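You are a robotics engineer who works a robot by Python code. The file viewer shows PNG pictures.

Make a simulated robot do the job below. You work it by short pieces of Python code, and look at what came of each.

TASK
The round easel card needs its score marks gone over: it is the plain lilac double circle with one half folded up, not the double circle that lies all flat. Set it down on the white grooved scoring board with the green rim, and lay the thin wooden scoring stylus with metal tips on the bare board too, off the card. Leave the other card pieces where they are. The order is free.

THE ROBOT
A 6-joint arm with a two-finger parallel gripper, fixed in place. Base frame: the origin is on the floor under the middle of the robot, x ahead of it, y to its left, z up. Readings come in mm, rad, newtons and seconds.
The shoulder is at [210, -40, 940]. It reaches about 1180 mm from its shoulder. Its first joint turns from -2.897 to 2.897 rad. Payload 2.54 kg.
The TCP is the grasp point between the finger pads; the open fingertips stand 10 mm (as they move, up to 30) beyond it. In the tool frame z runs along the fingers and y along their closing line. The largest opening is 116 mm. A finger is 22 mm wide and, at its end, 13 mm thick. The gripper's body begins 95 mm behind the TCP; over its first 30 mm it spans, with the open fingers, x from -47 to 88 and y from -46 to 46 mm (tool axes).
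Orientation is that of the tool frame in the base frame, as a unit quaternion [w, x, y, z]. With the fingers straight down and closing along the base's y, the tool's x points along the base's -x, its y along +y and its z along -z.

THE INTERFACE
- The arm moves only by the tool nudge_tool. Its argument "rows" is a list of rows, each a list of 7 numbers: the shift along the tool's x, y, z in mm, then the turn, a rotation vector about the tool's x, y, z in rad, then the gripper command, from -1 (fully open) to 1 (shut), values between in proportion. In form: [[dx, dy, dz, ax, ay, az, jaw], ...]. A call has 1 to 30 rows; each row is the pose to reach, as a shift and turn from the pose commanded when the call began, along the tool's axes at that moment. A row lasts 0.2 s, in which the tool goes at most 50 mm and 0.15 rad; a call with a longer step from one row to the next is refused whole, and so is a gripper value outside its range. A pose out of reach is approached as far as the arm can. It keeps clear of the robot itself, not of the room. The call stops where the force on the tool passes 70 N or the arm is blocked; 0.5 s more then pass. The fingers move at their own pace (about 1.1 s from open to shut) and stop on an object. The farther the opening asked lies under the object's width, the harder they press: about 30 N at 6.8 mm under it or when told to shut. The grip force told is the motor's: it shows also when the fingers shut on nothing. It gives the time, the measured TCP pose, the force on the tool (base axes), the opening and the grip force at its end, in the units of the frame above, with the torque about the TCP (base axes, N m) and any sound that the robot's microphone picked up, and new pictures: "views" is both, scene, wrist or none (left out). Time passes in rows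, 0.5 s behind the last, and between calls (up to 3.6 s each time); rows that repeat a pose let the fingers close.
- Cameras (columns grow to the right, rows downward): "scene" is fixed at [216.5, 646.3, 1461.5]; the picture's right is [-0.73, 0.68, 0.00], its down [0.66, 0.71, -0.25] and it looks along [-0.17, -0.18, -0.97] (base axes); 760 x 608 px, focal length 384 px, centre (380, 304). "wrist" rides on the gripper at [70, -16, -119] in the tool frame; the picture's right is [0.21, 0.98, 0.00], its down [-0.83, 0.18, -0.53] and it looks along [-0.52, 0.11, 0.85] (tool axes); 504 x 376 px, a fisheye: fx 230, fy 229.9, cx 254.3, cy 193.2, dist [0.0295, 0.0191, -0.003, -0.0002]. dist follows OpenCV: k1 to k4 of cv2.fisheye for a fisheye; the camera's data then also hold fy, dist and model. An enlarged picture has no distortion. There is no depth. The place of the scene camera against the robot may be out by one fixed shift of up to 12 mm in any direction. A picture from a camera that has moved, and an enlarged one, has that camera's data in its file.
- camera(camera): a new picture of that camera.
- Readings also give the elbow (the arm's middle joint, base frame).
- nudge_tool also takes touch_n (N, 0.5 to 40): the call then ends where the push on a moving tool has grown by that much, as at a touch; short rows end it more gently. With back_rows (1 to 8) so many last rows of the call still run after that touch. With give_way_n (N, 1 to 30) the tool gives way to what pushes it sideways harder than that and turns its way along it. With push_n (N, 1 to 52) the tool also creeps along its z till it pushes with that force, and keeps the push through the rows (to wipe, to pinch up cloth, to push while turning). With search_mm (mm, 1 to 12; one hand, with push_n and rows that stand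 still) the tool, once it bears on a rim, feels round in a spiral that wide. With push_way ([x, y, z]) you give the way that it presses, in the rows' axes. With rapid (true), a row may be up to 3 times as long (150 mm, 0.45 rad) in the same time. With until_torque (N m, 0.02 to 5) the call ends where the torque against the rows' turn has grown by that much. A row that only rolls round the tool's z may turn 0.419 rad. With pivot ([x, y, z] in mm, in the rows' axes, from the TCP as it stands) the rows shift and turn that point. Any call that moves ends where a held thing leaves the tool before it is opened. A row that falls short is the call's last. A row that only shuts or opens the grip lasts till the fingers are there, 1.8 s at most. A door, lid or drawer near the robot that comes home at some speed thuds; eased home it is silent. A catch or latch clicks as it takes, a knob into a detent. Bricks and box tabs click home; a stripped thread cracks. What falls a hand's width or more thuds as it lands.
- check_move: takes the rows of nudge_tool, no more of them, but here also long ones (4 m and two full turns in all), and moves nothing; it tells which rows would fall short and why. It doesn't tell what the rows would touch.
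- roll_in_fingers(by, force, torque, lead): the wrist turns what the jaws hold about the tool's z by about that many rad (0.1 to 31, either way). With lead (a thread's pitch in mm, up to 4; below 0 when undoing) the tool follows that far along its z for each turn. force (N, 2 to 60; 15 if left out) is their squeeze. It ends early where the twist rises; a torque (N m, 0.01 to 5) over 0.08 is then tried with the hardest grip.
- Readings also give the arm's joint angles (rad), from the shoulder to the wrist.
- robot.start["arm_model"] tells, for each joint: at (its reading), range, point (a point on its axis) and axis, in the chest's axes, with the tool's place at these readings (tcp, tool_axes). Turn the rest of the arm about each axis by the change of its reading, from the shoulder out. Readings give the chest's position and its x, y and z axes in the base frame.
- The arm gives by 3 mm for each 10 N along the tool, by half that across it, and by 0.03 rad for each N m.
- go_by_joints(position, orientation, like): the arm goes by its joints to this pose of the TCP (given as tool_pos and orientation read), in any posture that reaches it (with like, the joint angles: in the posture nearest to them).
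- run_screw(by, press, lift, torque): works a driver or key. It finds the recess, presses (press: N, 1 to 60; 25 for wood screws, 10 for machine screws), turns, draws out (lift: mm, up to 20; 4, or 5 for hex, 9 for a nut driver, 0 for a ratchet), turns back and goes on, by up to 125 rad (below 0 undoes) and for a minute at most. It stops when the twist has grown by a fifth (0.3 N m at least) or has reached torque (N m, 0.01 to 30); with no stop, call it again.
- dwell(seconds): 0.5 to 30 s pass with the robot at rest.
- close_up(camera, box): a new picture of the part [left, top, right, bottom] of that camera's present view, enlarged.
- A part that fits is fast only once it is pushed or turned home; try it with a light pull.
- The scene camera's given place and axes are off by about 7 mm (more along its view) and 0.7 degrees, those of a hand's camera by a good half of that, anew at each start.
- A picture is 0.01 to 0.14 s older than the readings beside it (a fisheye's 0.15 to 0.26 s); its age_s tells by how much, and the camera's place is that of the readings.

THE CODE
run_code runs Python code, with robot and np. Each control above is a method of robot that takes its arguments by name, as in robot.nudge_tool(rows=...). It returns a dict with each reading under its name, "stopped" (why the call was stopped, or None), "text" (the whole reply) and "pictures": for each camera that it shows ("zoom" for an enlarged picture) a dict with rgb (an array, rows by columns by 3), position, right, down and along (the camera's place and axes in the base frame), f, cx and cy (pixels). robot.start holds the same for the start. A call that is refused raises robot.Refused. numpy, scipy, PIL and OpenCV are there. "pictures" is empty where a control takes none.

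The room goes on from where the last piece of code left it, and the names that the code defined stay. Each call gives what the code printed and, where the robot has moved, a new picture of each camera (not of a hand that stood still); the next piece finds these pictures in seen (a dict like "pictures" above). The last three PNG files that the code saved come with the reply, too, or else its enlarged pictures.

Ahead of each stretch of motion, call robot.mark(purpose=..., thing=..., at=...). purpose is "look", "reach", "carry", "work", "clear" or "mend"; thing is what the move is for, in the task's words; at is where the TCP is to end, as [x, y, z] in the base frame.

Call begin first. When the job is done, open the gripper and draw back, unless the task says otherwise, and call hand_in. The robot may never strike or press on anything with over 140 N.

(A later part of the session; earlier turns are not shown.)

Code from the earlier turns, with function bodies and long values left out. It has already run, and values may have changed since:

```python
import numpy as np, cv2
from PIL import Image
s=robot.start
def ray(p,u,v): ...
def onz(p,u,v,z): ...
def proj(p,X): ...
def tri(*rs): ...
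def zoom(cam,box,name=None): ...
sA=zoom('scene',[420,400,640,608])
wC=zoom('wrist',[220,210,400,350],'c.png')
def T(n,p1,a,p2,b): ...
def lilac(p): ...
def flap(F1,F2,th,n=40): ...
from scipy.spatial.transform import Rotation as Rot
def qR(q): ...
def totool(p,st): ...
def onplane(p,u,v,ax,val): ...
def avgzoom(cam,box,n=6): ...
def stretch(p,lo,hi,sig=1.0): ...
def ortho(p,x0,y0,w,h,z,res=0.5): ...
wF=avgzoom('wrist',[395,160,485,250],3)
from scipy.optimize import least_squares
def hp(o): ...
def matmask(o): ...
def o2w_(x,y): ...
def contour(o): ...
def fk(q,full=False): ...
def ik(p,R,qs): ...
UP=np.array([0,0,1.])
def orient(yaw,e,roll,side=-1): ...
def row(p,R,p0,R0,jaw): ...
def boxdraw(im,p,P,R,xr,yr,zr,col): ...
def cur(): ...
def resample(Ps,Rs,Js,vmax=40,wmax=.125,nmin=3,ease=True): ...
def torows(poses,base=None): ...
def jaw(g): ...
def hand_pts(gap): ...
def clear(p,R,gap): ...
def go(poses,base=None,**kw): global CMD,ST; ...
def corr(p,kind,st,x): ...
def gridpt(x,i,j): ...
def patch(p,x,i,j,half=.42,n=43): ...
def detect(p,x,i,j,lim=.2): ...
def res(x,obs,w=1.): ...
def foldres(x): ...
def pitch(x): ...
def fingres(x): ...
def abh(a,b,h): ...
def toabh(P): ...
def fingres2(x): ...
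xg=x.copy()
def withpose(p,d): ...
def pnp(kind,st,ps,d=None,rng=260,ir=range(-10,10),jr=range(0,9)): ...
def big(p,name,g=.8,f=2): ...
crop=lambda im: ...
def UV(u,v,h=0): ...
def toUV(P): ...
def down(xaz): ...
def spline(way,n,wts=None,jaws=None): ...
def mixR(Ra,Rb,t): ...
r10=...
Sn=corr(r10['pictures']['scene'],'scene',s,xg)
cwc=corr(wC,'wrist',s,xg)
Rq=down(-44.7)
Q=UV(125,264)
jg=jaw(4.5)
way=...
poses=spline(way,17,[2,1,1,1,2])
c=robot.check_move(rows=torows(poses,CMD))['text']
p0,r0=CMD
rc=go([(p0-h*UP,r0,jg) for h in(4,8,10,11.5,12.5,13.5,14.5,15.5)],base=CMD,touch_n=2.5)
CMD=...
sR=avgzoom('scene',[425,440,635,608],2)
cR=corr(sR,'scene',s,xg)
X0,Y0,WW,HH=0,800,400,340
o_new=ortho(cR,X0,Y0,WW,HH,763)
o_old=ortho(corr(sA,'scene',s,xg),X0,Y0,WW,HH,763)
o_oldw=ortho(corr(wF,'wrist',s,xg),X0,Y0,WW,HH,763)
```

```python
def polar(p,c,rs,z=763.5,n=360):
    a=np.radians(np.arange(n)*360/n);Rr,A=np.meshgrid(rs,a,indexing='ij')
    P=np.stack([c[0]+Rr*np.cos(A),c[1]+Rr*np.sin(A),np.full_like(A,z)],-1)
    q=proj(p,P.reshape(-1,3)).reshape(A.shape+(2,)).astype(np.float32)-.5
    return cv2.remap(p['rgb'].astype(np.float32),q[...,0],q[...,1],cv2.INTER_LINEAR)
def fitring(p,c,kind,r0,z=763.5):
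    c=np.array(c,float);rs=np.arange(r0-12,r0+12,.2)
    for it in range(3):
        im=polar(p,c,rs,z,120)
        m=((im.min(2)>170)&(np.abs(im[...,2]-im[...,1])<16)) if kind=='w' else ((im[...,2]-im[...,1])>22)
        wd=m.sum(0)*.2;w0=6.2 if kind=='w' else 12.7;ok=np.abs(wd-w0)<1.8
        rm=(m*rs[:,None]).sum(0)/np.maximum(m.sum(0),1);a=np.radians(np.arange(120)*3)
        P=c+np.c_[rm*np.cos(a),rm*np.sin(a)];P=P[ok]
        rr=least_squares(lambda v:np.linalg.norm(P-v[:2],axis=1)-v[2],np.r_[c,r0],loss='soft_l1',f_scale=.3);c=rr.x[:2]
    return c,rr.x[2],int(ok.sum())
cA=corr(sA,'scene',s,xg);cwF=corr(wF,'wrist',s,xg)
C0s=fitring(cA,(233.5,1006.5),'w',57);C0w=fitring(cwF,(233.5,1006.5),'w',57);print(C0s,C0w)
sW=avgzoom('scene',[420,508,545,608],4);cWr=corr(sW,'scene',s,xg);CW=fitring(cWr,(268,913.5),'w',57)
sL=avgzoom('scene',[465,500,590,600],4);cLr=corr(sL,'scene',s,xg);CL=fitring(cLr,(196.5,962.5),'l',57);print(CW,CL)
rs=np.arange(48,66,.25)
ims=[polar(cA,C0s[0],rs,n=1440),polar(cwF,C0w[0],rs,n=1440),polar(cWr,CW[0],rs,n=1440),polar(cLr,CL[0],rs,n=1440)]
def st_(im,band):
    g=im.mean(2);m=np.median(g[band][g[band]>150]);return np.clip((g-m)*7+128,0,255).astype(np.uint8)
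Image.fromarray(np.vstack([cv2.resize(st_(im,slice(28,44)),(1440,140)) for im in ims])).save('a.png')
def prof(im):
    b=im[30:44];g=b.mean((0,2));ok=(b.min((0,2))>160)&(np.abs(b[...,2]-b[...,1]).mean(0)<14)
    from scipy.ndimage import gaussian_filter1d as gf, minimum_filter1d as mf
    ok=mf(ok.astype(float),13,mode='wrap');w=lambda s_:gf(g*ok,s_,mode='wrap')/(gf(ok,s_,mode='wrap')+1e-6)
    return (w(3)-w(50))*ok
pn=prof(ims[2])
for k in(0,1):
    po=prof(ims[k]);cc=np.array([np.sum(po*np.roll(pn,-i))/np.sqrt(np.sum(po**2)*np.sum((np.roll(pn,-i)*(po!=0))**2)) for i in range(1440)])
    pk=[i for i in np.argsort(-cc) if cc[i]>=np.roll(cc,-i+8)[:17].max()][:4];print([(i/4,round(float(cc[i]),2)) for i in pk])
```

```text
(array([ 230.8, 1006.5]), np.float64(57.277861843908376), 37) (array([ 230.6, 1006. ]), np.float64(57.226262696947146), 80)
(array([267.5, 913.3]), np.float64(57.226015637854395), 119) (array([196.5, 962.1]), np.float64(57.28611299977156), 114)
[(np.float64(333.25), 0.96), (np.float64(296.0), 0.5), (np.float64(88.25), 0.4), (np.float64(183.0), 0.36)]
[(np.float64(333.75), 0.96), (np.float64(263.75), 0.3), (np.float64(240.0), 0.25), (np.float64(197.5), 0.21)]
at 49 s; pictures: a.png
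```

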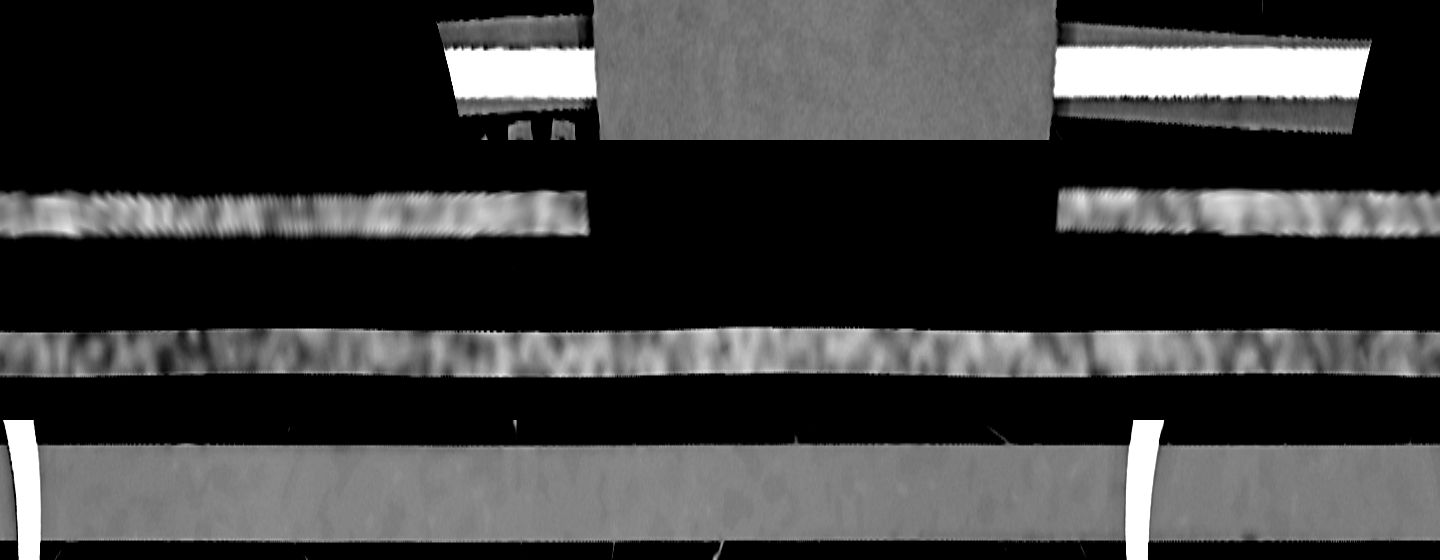

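```python
def tilt(yaw,tau):
    yaw,tau=np.radians([yaw,tau]);h=np.array([np.cos(yaw),np.sin(yaw),0]);z=np.sin(tau)*h-np.cos(tau)*UP;xx=-np.cos(tau)*h-np.sin(tau)*UP
    return np.c_[xx,np.cross(z,xx),z]
CT=np.array([10.,0,14.]);HOME=np.array([232.5,1006.5,763.])
RL=tilt(112,42);PL=np.r_[CL[0],763.]-RL@CT;PLe=HOME-RL@CT
p0,r0=CMD
print(PL,PLe,clear(PL,RL,104))
for P,R in((PL,RL),(PLe,RL),(PL+30*UP,RL)): print(robot.check_move(rows=[row(P,R,p0,r0,-.8)])['text'],np.linalg.norm(P-245*R[:,2]-[210,-38,940]))
rel=[(p0,r0,jaw(14)),(p0,r0,jaw(24)),(p0,r0,jaw(24)),(p0+5*UP,r0,jaw(24)),(p0+20*UP,r0,jaw(24)),(p0+42*UP,r0,jaw(24))]
pa=p0+42*UP;HL=PL+24*UP
way=[(pa,r0,jaw(24)),(pa+(HL-pa)*[.15,.15,0]+28*UP,mixR(r0,RL,.18),jaw(40)),(pa+(HL-pa)*[.75,.75,0]+15*UP,mixR(r0,RL,.85),jaw(104)),(HL,RL,jaw(104))]
poses=spline(way,15,[1,1,1.3])
c=robot.check_move(rows=torows(rel+poses,CMD))['text'];print(c)
if 'every row' in c:
    robot.mark(purpose='clear',thing='scoring stylus',at=[float(v) for v in pa])
    r12=go(rel,base=CMD,views='wrist');Image.fromarray(r12['pictures']['wrist']['rgb']).save('a.png')
    robot.mark(purpose='mend',thing='lilac ring (other card piece)',at=[float(v) for v in PL])
    r13=go(poses,base=CMD,views='both')
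```

```text
[197.2 960.3 780.1] [ 233.2 1004.7  780.1] {'tip': 750.4, 'knuck': 803.5, 'body': 832.6, 'box': 885.9, 'cam': 799.2}
every row is in reach 847.9657737063536
every row is in reach 894.9916060742045
every row is in reach 849.2796372980745
max step 39.06920930320937 0.09220363417108556
every row is in reach
time: 51.5
tool_pos: [553.1, 724.9, 846.6]
orientation: [0.002, 0.926, -0.378, 0.0]
ft_force: [0.5, -0.2, 0.3]
torque: [-0.03, 0.0, -0.02]
finger_gap: 24.6
gripper_force: 0.1
joint angles: [-1.148, 0.932, 0.0, 1.859, 0.002, 1.571, -1.218]
elbow: [353.7, 287.7, 1205.1]
joints allow a turn about the tool's z of: [4.189, -1.745]
chest position: [210.6, 1.8, 939.3]
chest axes: [[1.0, 0.0, -0.0007], [0.0, 1.0, -0.0021], [0.0007, 0.0021, 1.0]]
err [0.1 0.1 1.7] [-0.3 -0.  -0.1]
time: 55.0
tool_pos: [198.1, 960.9, 804.2]
orientation: [-0.202, 0.774, -0.522, -0.295]
ft_force: [-0.1, -0.6, -0.6]
torque: [-0.02, -0.02, 0.0]
finger_gap: 103.9
gripper_force: 0.0
joint angles: [-1.515, 1.066, 0.0, 2.004, 0.36, 0.916, -0.562]
elbow: [234.2, 350.3, 1154.8]
joints allow a turn about the tool's z of: [3.491, -2.443]
chest position: [210.3, 2.2, 939.4]
chest axes: [[1.0, 0.0, -0.0005], [0.0, 1.0, -0.0024], [0.0005, 0.0024, 1.0]]
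err [0.9 0.6 0.1] [ 0.  -0.3 -0.1]
at 55 s; pictures: scene, wrist, a.png
```

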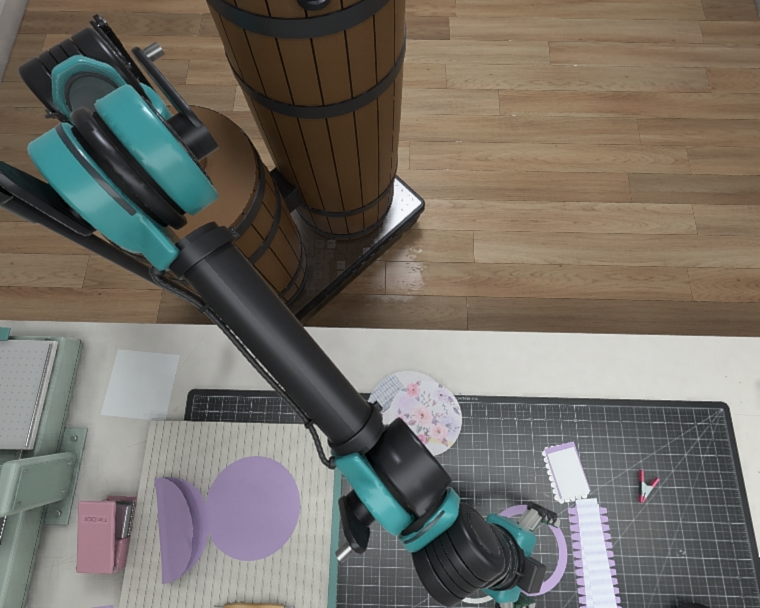

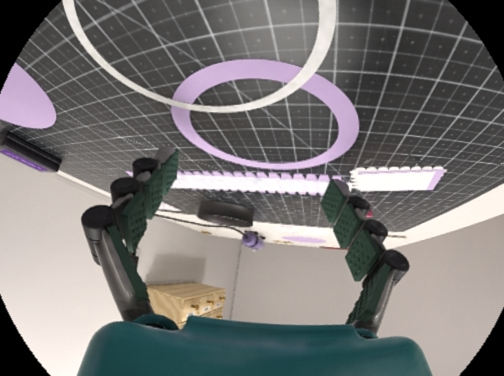

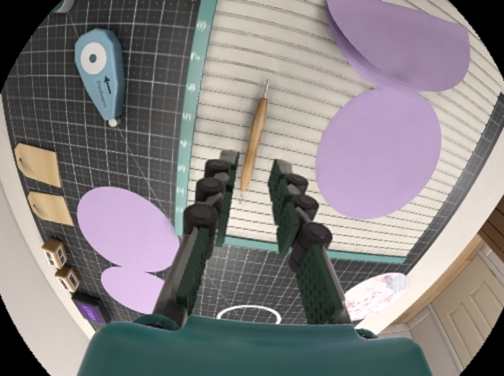

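```python
w13a=avgzoom('wrist',[115,85,225,195],1);w13b=avgzoom('wrist',[290,105,400,215],1)
s13=avgzoom('scene',[470,488,620,608],1);big(s13,'c.png',.8,1)
p,R=cur()
for w,nm in((w13a,'a.png'),(w13b,'b.png')):
    im=cv2.resize(np.clip((w['rgb']/255)**.7*255,0,255).astype(np.uint8),None,fx=2,fy=2);pc=corr(w,'wrist',r13,xg)
    for sy in(-1,1):
        for yy in(52,58,64):
            X=p+R@[10,sy*yy,14]
            for Y,col in((X,(255,0,0)),(np.r_[X[:2],763],(0,255,0))):
                q=proj(pc,Y)[0]*2;cv2.circle(im,(int(q[0]),int(q[1])),4,col,-1)
    Image.fromarray(im).save(nm)
print([p+R@[10,sy*56,14] for sy in(-1,1)])
```

```text
[array([249.4, 983.6, 787.4]), array([145.5, 941.8, 786.8])]
at 55 s; pictures: c.png, a.png, b.png
```

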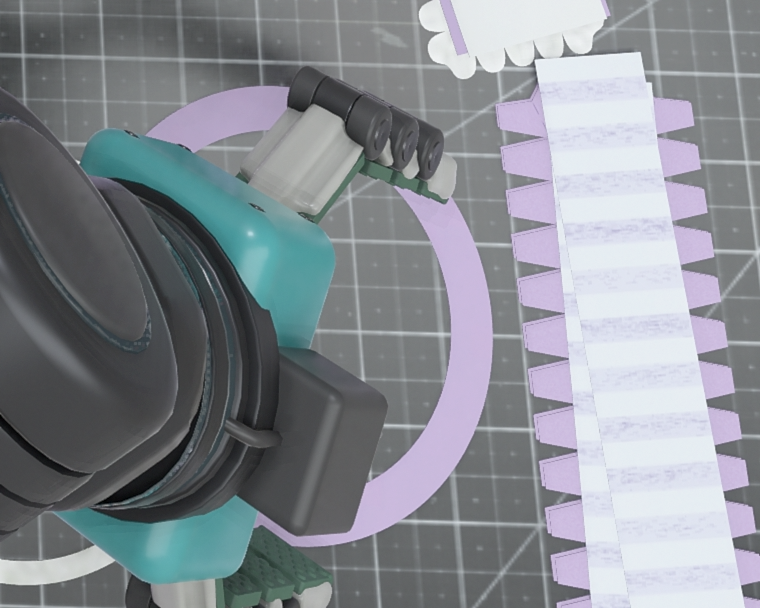

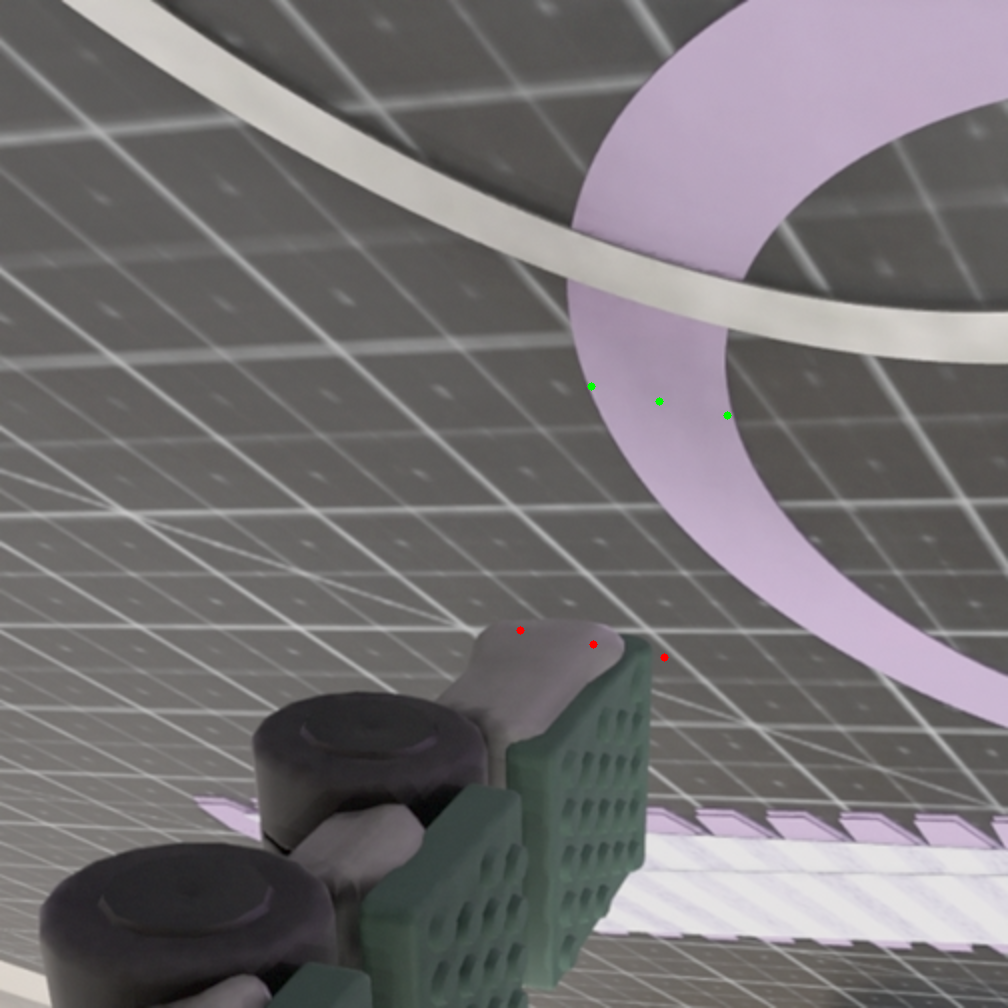

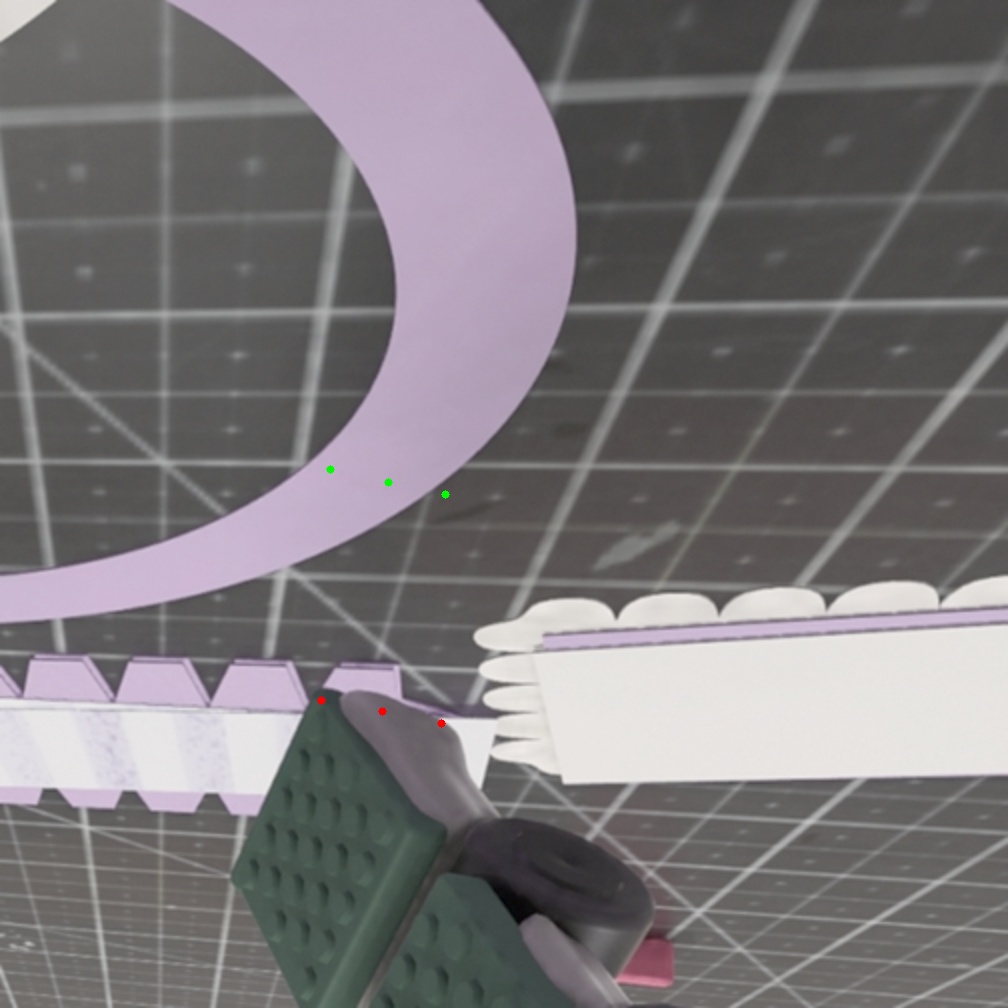

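```python
p0,r0=CMD
rd=go([(p0-h*UP,r0,jaw(104)) for h in(5,10,15,19,21,22.5,24,25.5,27,28.5)],base=CMD,touch_n=2.5,views='wrist')
CMD=cur();p,R=cur();print([p+R@[10,sy*56,14] for sy in(-1,1)])
w14=avgzoom('wrist',[115,40,395,260],1);big(w14,'a.png',.8)
```

```text
time: 57.0
tool_pos: [196.5, 962.5, 782.4]
orientation: [-0.202, 0.774, -0.522, -0.295]
ft_force: [0.1, 1.0, -0.2]
torque: [0.03, 0.0, 0.04]
finger_gap: 103.9
gripper_force: 0.1
joint angles: [-1.515, 1.091, 0.0, 2.037, 0.36, 0.916, -0.562]
elbow: [233.3, 353.2, 1142.9]
joints allow a turn about the tool's z of: [3.491, -2.443]
chest position: [210.3, 2.2, 939.4]
chest axes: [[1.0, 0.0, -0.0005], [0.0, 1.0, -0.0024], [0.0005, 0.0024, 1.0]]
stopped in row 8: the force on the tool changed by as much as was asked; the commanded pose now lies on the row's line, as far along as the tool got
err [-0.7  2.2  6.8] [ 0.  -0.3 -0.1]
[array([247.8, 985.2, 765.6]), array([143.9, 943.4, 765. ])]
at 57 s; pictures: scene, wrist, a.png
```

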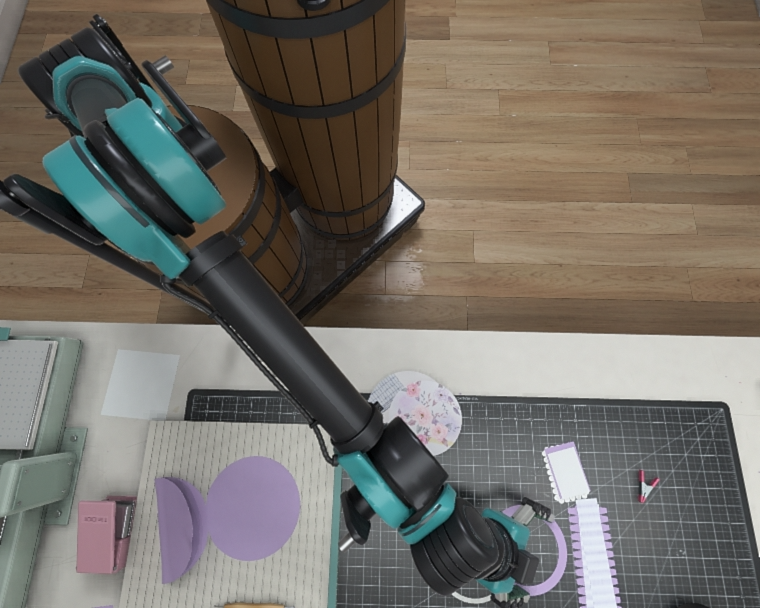

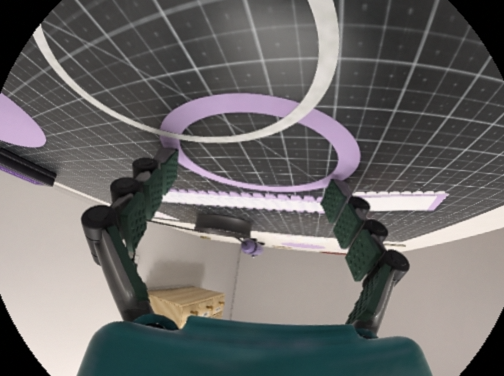

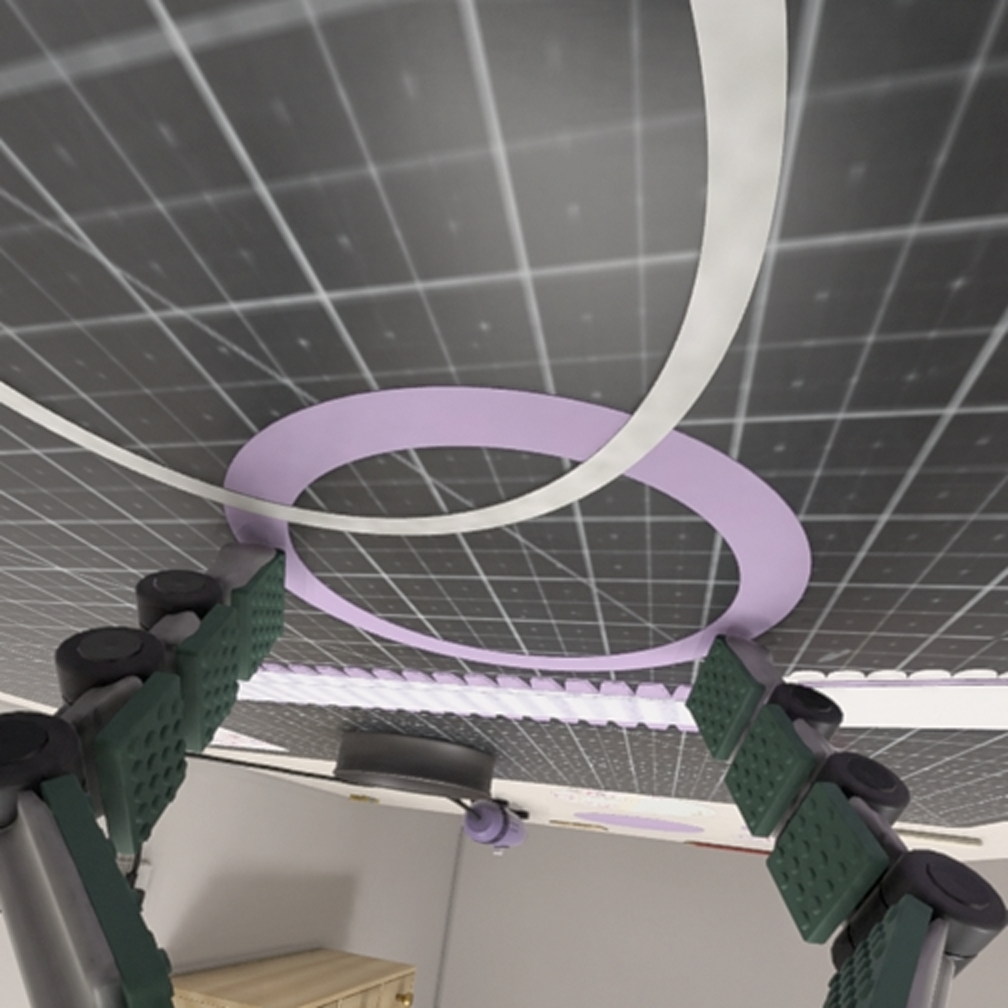

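```python
p0,r0=CMD;dL=np.r_[HOME[:2]+[2,-2]-CL[0],0];print(dL)
robot.mark(purpose='mend',thing='lilac ring (other card piece)',at=[float(v) for v in p0+dL])
pw=[float(v) for v in r0.T@(-UP)]
r15=go([(p0+t*dL,r0,jaw(104)) for t in(0,0,0,.04,.12,.22,.32,.38)],base=CMD,push_n=4,push_way=pw,views='both')
CMD=cur()
w15=avgzoom('wrist',[115,20,395,260],1);big(w15,'a.png',.8)
print(fitring(corr(r15['pictures']['wrist'],'wrist',r15,xg),CL[0]+.3*dL[:2],'l',57),CL[0]+.38*dL[:2])
```

```text
[38.  42.4  0. ]
time: 59.0
tool_pos: [212.9, 976.2, 782.7]
orientation: [-0.199, 0.774, -0.523, -0.298]
ft_force: [-0.1, 0.1, 5.9]
torque: [-0.05, 0.17, 0.04]
finger_gap: 104.9
gripper_force: 2.8
joint angles: [-1.497, 1.138, 0.0, 1.99, 0.377, 0.925, -0.583]
elbow: [240.9, 361.7, 1125.0]
joints allow a turn about the tool's z of: [3.491, -2.443]
chest position: [210.3, 1.9, 939.4]
chest axes: [[1.0, 0.0, -0.0004], [0.0, 1.0, -0.0021], [0.0004, 0.0021, 1.0]]
err [ 2.  -2.4  0.3] [-0.1  0.5  0.1]
(array([216.5, 975.9]), np.float64(55.991802171930445), 93) [210.9 978.2]
at 59 s; pictures: scene, wrist, a.png
```

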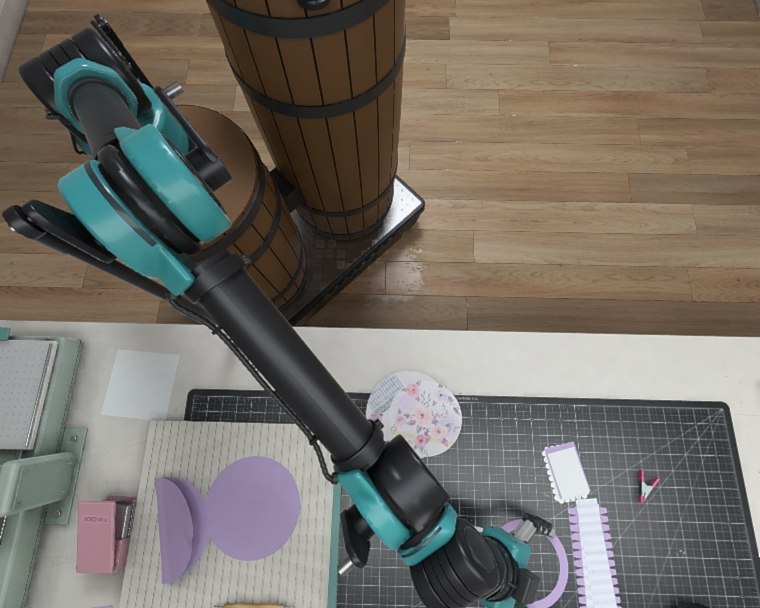

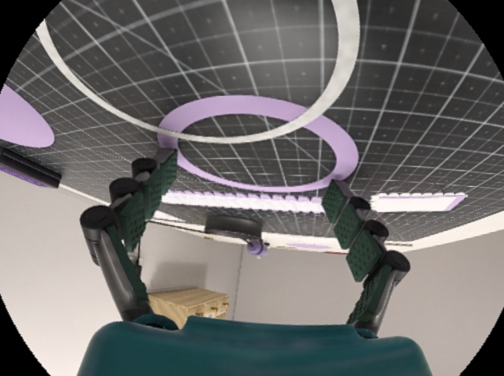

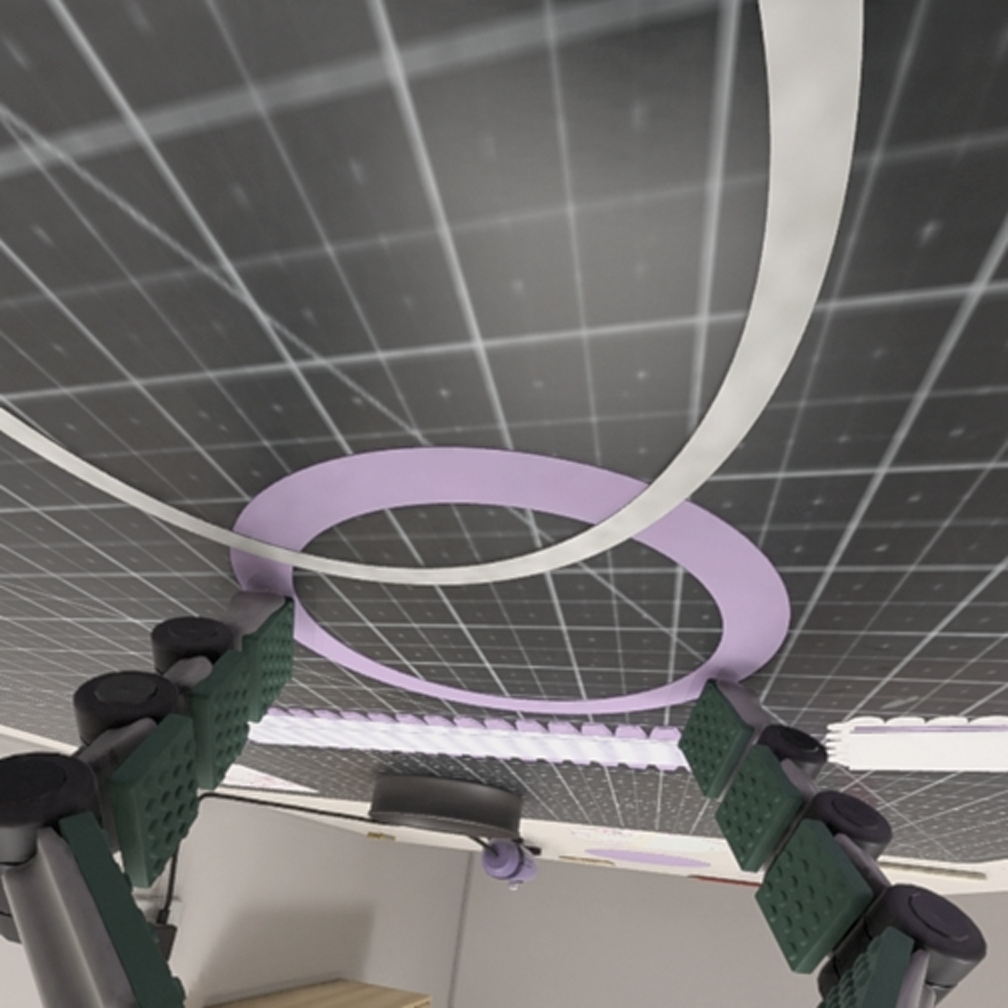

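```python
p0,r0=CMD;d2=np.array([19.,29.5,0])
r16=go([(p0+t*d2,r0,jaw(104)) for t in(.08,.24,.43,.62,.8,.93,1)],base=CMD,push_n=4,push_way=pw,views='both')
CMD=cur()
c16=corr(r16['pictures']['wrist'],'wrist',r16,xg)
print(fitring(c16,HOME[:2],'l',57))
o=ortho(c16,120,830,280,260,763.5,.3);Image.fromarray(o).save('a.png')
```

```text
time: 60.9
tool_pos: [231.8, 1005.2, 781.1]
orientation: [-0.2, 0.773, -0.524, -0.297]
ft_force: [-0.6, -0.7, 5.6]
torque: [-0.07, 0.16, 0.04]
finger_gap: 104.9
gripper_force: 2.2
joint angles: [-1.478, 1.232, 0.0, 1.883, 0.391, 0.932, -0.604]
elbow: [250.3, 377.8, 1089.3]
joints allow a turn about the tool's z of: [3.491, -2.269]
chest position: [210.3, 2.0, 939.4]
chest axes: [[1.0, 0.0, -0.0004], [0.0, 1.0, -0.0022], [0.0004, 0.0022, 1.0]]
err [-0.1 -0.5 -1.6] [ 0.  -0.1 -0.2]
(array([ 235. , 1003.6]), np.float64(55.351701615160486), 83)
at 61 s; pictures: scene, wrist, a.png
```

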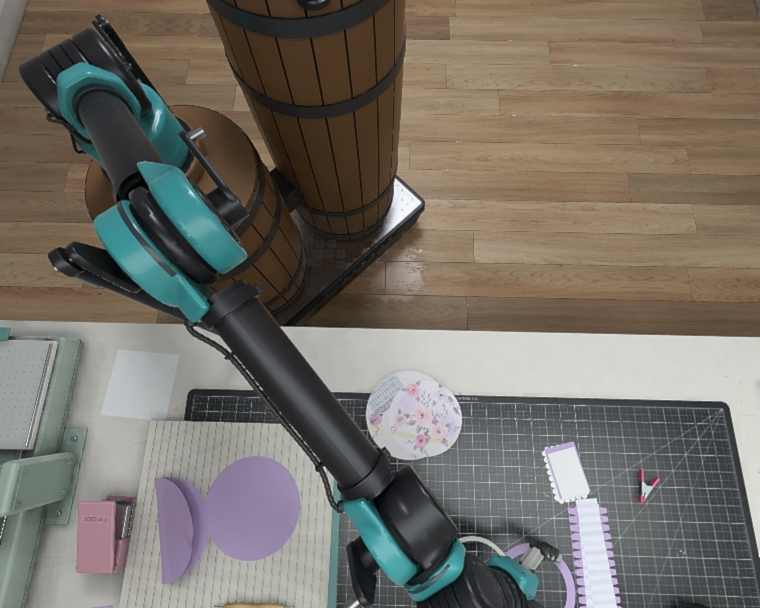

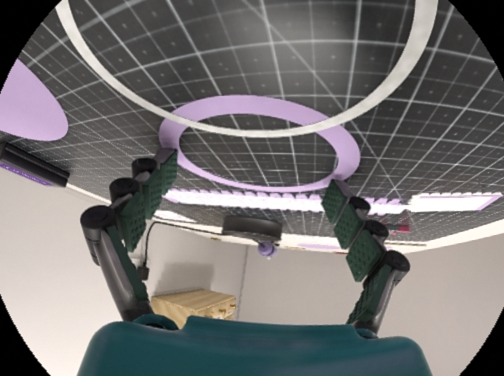

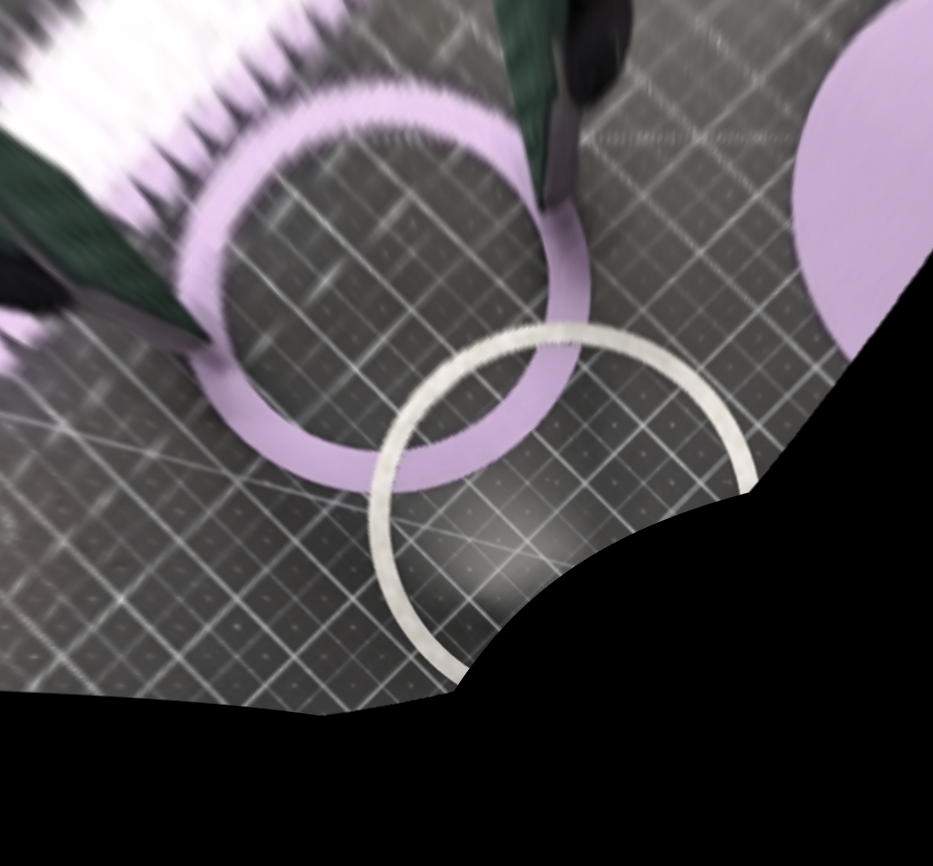

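```python
W16=robot.camera(camera='wrist')['pictures']['wrist'];c16=corr(W16,'wrist',r16,xg)
for z in(763.5,762.5,761.5): print(z,fitring(c16,(290,934),'w',57,z),fitring(c16,(235,1004),'l',57,z))
from scipy.ndimage import gaussian_filter1d as gf, minimum_filter1d as mf
def prof2(im,thr=150):
    b=im[31:42];g=b.mean((0,2));ok=(b.min((0,2))>thr)&(np.abs(b[...,2]-b[...,1]).mean(0)<14)
    ok=mf(ok.astype(float),13,mode='wrap');w=lambda s_:gf(g*ok,s_,mode='wrap')/(gf(ok,s_,mode='wrap')+1e-6)
    return (w(3)-w(50))*ok
def turn(p,c,z=763.):
    q=prof2(polar(p,c,rs,z,1440));m=(q!=0)
    cc=np.array([np.sum(pn*np.roll(q,-i))/np.sqrt(np.sum(q**2)*np.sum((pn*np.roll(m,-i))**2)) for i in range(1440)])
    i=cc.argmax();return ((i/4-26.5+180)%360-180,round(float(cc[i]),2),int(m.sum()/4))
CW2=fitring(c16,(290,934),'w',57,762.5);print(turn(c16,CW2[0],762.5))
```

```text
763.5 (array([290.2, 935.1]), np.float64(55.92374381598973), 75) (array([ 235.2, 1003.8]), np.float64(55.36701169855278), 83)
762.5 (array([290. , 935.9]), np.float64(56.86583095600659), 75) (array([ 234.2, 1005.7]), np.float64(56.275169116299956), 85)
761.5 (array([289.9, 936.6]), np.float64(57.80155638182026), 75) (array([ 233.1, 1007.6]), np.float64(57.209869119326214), 85)
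(np.float64(-44.25), 0.57, 224)
at 61 s; pictures: none, as the robot has not moved
```

```python
p0,r0=CMD;CT2=np.array([10.,0,24.]);YW0=76
def wpose(c,yaw,z=764.5,back=42.4):
    R=tilt(yaw,42);h=np.array([np.cos(np.radians(yaw)),np.sin(np.radians(yaw)),0]);return np.r_[c[:2],z]-back*h-R@CT2,R
PW,RW=wpose(np.array([290,936.]),YW0);HW=PW+13*UP
Pe,Re=wpose(np.array([238,998.]),YW0+44);print(PW,Pe,robot.check_move(rows=[row(Pe,Re,p0,r0,0)])['text'])
way=[(p0,r0,jaw(104)),(p0+16*UP,r0,jaw(104)),((p0+HW)/2+20*UP,mixR(r0,RW,.5),jaw(80)),(HW+6*UP+(p0-HW)*[.08,.08,0],mixR(r0,RW,.94),jaw(68)),(HW,RW,jaw(68))]
poses=spline(way,11,[2.5,1,1,1.5])
c=robot.check_move(rows=torows(poses,CMD))['text'];print(c)
if 'every row' in c:
    robot.mark(purpose='mend',thing='white ring (other card piece)',at=[float(v) for v in PW])
    r17=go(poses,base=CMD,views='both');p,R=cur()
    w17=avgzoom('wrist',[140,60,370,230],1)
    im=cv2.resize(np.clip((w17['rgb']/255)**.7*255,0,255).astype(np.uint8),None,fx=2,fy=2);pc=corr(w17,'wrist',r17,xg)
    for sy in(-1,1):
        for yy in(34,39,44):
            X=p+R@[10,sy*yy,24]
            for Y,col in((X,(255,0,0)),(np.r_[X[:2],763],(0,255,0))):
                q=proj(pc,Y)[0]*2;cv2.circle(im,(int(q[0]),int(q[1])),3,col,-1)
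    Image.fromarray(im).save('a.png')
    c17=corr(r17['pictures']['wrist'],'wrist',r17,xg);CW3=fitring(c17,(290,936),'w',57,762.5);print(CW3,turn(pc,CW3[0],762.5),turn(c17,CW3[0],762.5))
```

```text
[277.7 886.5 789. ] [263.5 953.8 789. ] every row is in reach
max step 22.56069804095072 0.10868914086559893
every row is in reach
time: 63.9
tool_pos: [278.4, 888.3, 799.9]
orientation: [0.285, -0.577, 0.733, 0.219]
ft_force: [0.0, 0.6, -0.3]
torque: [0.05, 0.02, -0.03]
finger_gap: 72.3
gripper_force: 0.1
joint angles: [-1.536, 0.897, 0.0, 2.203, -0.194, 0.852, 0.278]
elbow: [221.4, 306.4, 1218.6]
joints allow a turn about the tool's z of: [2.618, -3.142]
chest position: [210.3, 2.0, 939.4]
chest axes: [[1.0, 0.0, -0.0005], [0.0, 1.0, -0.0022], [0.0005, 0.0022, 1.0]]
err [ 0.7  1.8 -2.1] [ 0.  -0.5  0.2]
(array([289.6, 934.3]), np.float64(56.80014945269912), 74) (np.float64(-44.75), 0.57, 251) (np.float64(-124.5), 0.29, 247)
at 64 s; pictures: scene, wrist, a.png
```

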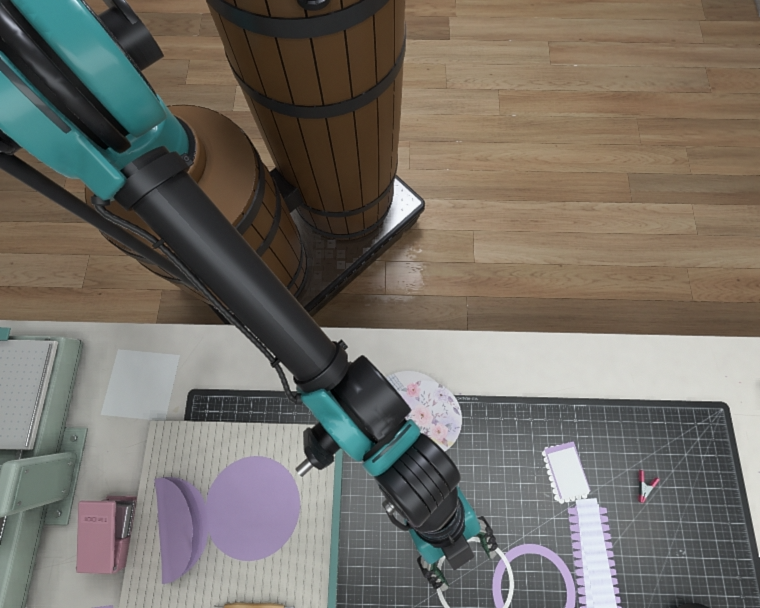

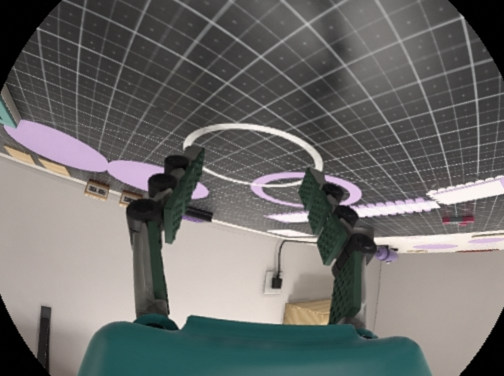

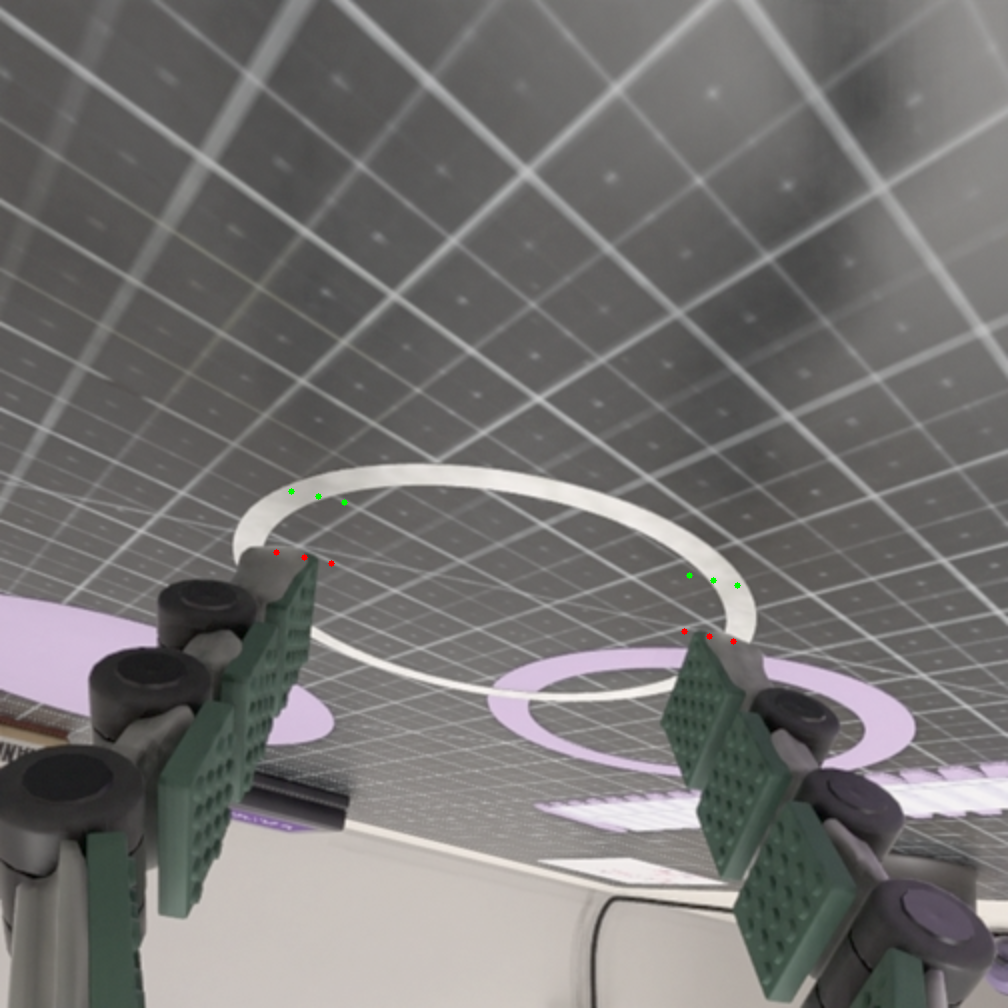

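```python
p0,r0=CMD;hd=np.array([np.cos(np.radians(YW0)),np.sin(np.radians(YW0)),0])
r18=go([(p0-h*UP-b*hd,r0,jaw(68)) for h,b in((3,1.5),(6,3),(8.5,3),(10,3),(11.5,3),(13,3),(14.5,3),(16,3),(17.5,3))],base=CMD,touch_n=2.5,views='wrist')
CMD=cur();p,R=cur();print([p+R@[10,sy*39,24] for sy in(-1,1)])
w18=avgzoom('wrist',[150,90,360,230],1);big(w18,'a.png',.8)
```

```text
time: 65.8
tool_pos: [275.9, 884.7, 788.9]
orientation: [0.285, -0.575, 0.734, 0.221]
ft_force: [0.1, -0.5, -0.1]
torque: [0.02, -0.02, 0.03]
finger_gap: 67.9
gripper_force: 0.0
joint angles: [-1.538, 0.906, 0.0, 2.227, -0.19, 0.852, 0.281]
elbow: [223.5, 306.8, 1214.4]
joints allow a turn about the tool's z of: [2.618, -3.142]
chest position: [210.3, 1.9, 939.4]
chest axes: [[1.0, 0.0, -0.0005], [0.0, 1.0, -0.0022], [0.0005, 0.0022, 1.0]]
stopped in row 7: the force on the tool changed by as much as was asked; the commanded pose now lies on the row's line, as far along as the tool got
err [-1.   1.1  4.4] [ 0.2 -0.3  0.1]
[array([315.9, 883.8, 764.5]), array([240.2, 902.6, 764.3])]
at 66 s; pictures: scene, wrist, a.png
```

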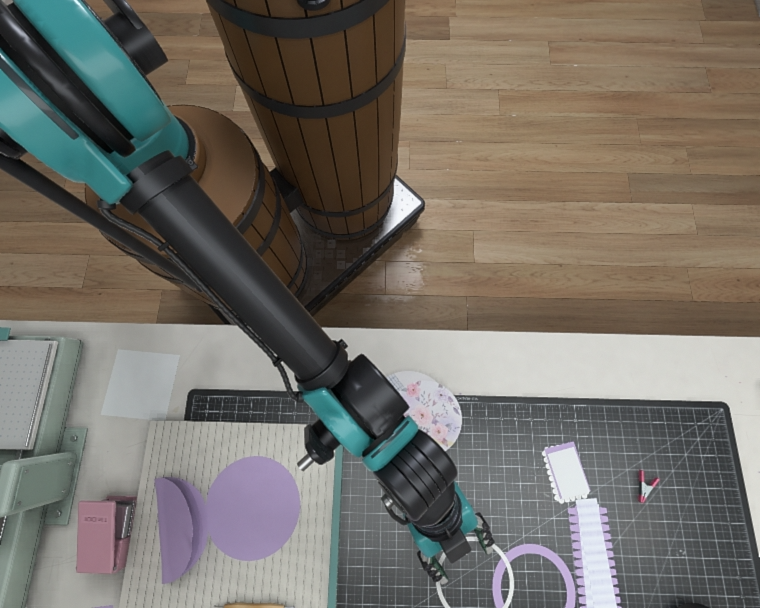

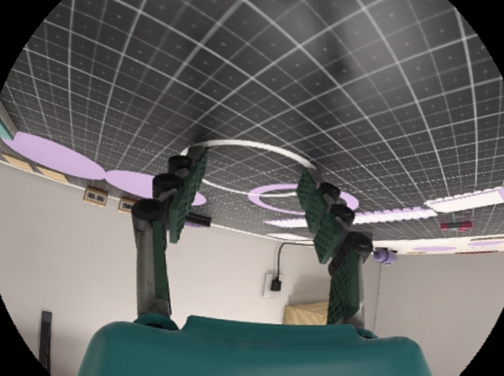

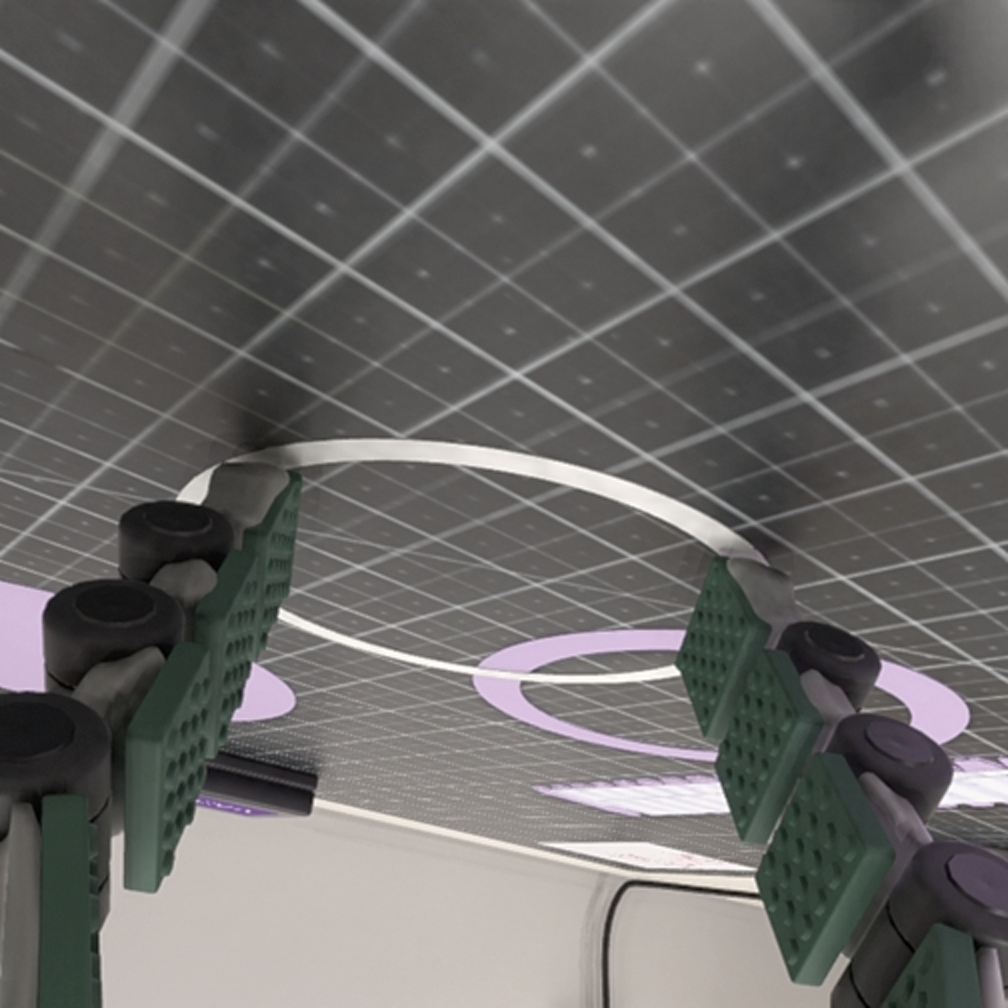

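```python
p0,r0=CMD;cw0=np.r_[289.8,935.,0];cw1=np.r_[237.,998.5,0]
def ringpose(t,p0,r0,ca,cb,ang):
    Rz=Rot.from_rotvec([0,0,np.radians(ang)*t]).as_matrix();return (ca+(cb-ca)*t+Rz@(p0-ca),Rz@r0,jaw(68))
pw=[float(v) for v in r0.T@(-UP)]
robot.mark(purpose='mend',thing='white ring (other card piece)',at=[float(v) for v in ringpose(1,p0,r0,cw0,cw1,44)[0]])
r19=go([ringpose(t,p0,r0,cw0,cw1,44) for t in(0,0,0,.03,.09,.17,.26,.35,.44,.51,.55)],base=CMD,push_n=4,push_way=pw,views='both')
CMD=cur()
w19=avgzoom('wrist',[150,90,360,230],1);big(w19,'a.png',.8);c19=corr(w19,'wrist',r19,xg)
CW4=fitring(c19,(cw0+.55*(cw1-cw0))[:2],'w',57,762.5);print(CW4,(cw0+.55*(cw1-cw0)),turn(c19,CW4[0],762.5),fitring(c19,(234,1005),'l',57,762.))
Image.fromarray(ortho(c19,120,850,260,260,762.5,.3)).save('b.png')
```

```text
time: 68.4
tool_pos: [269.8, 918.3, 789.5]
orientation: [-0.23, 0.717, -0.598, -0.275]
ft_force: [0.6, -1.3, 6.1]
torque: [0.0, 0.02, 0.03]
finger_gap: 68.4
gripper_force: 0.9
joint angles: [-1.461, 0.977, 0.0, 2.147, 0.248, 0.873, -0.38]
elbow: [248.7, 326.0, 1186.9]
joints allow a turn about the tool's z of: [3.316, -2.618]
chest position: [210.3, 1.7, 939.4]
chest axes: [[1.0, 0.0, -0.0005], [0.0, 1.0, -0.0019], [0.0005, 0.0019, 1.0]]
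err [ 1.1 -0.   0.6] [-0.3  0.1  0. ]
(array([261.6, 965.8]), np.float64(56.29103357200067), 60) [260.8 969.9   0. ] (np.float64(168.25), 0.35, 176) (array([ 234.5, 1003.4]), np.float64(55.90855726696833), 75)
at 68 s; pictures: scene, wrist, a.png, b.png
```

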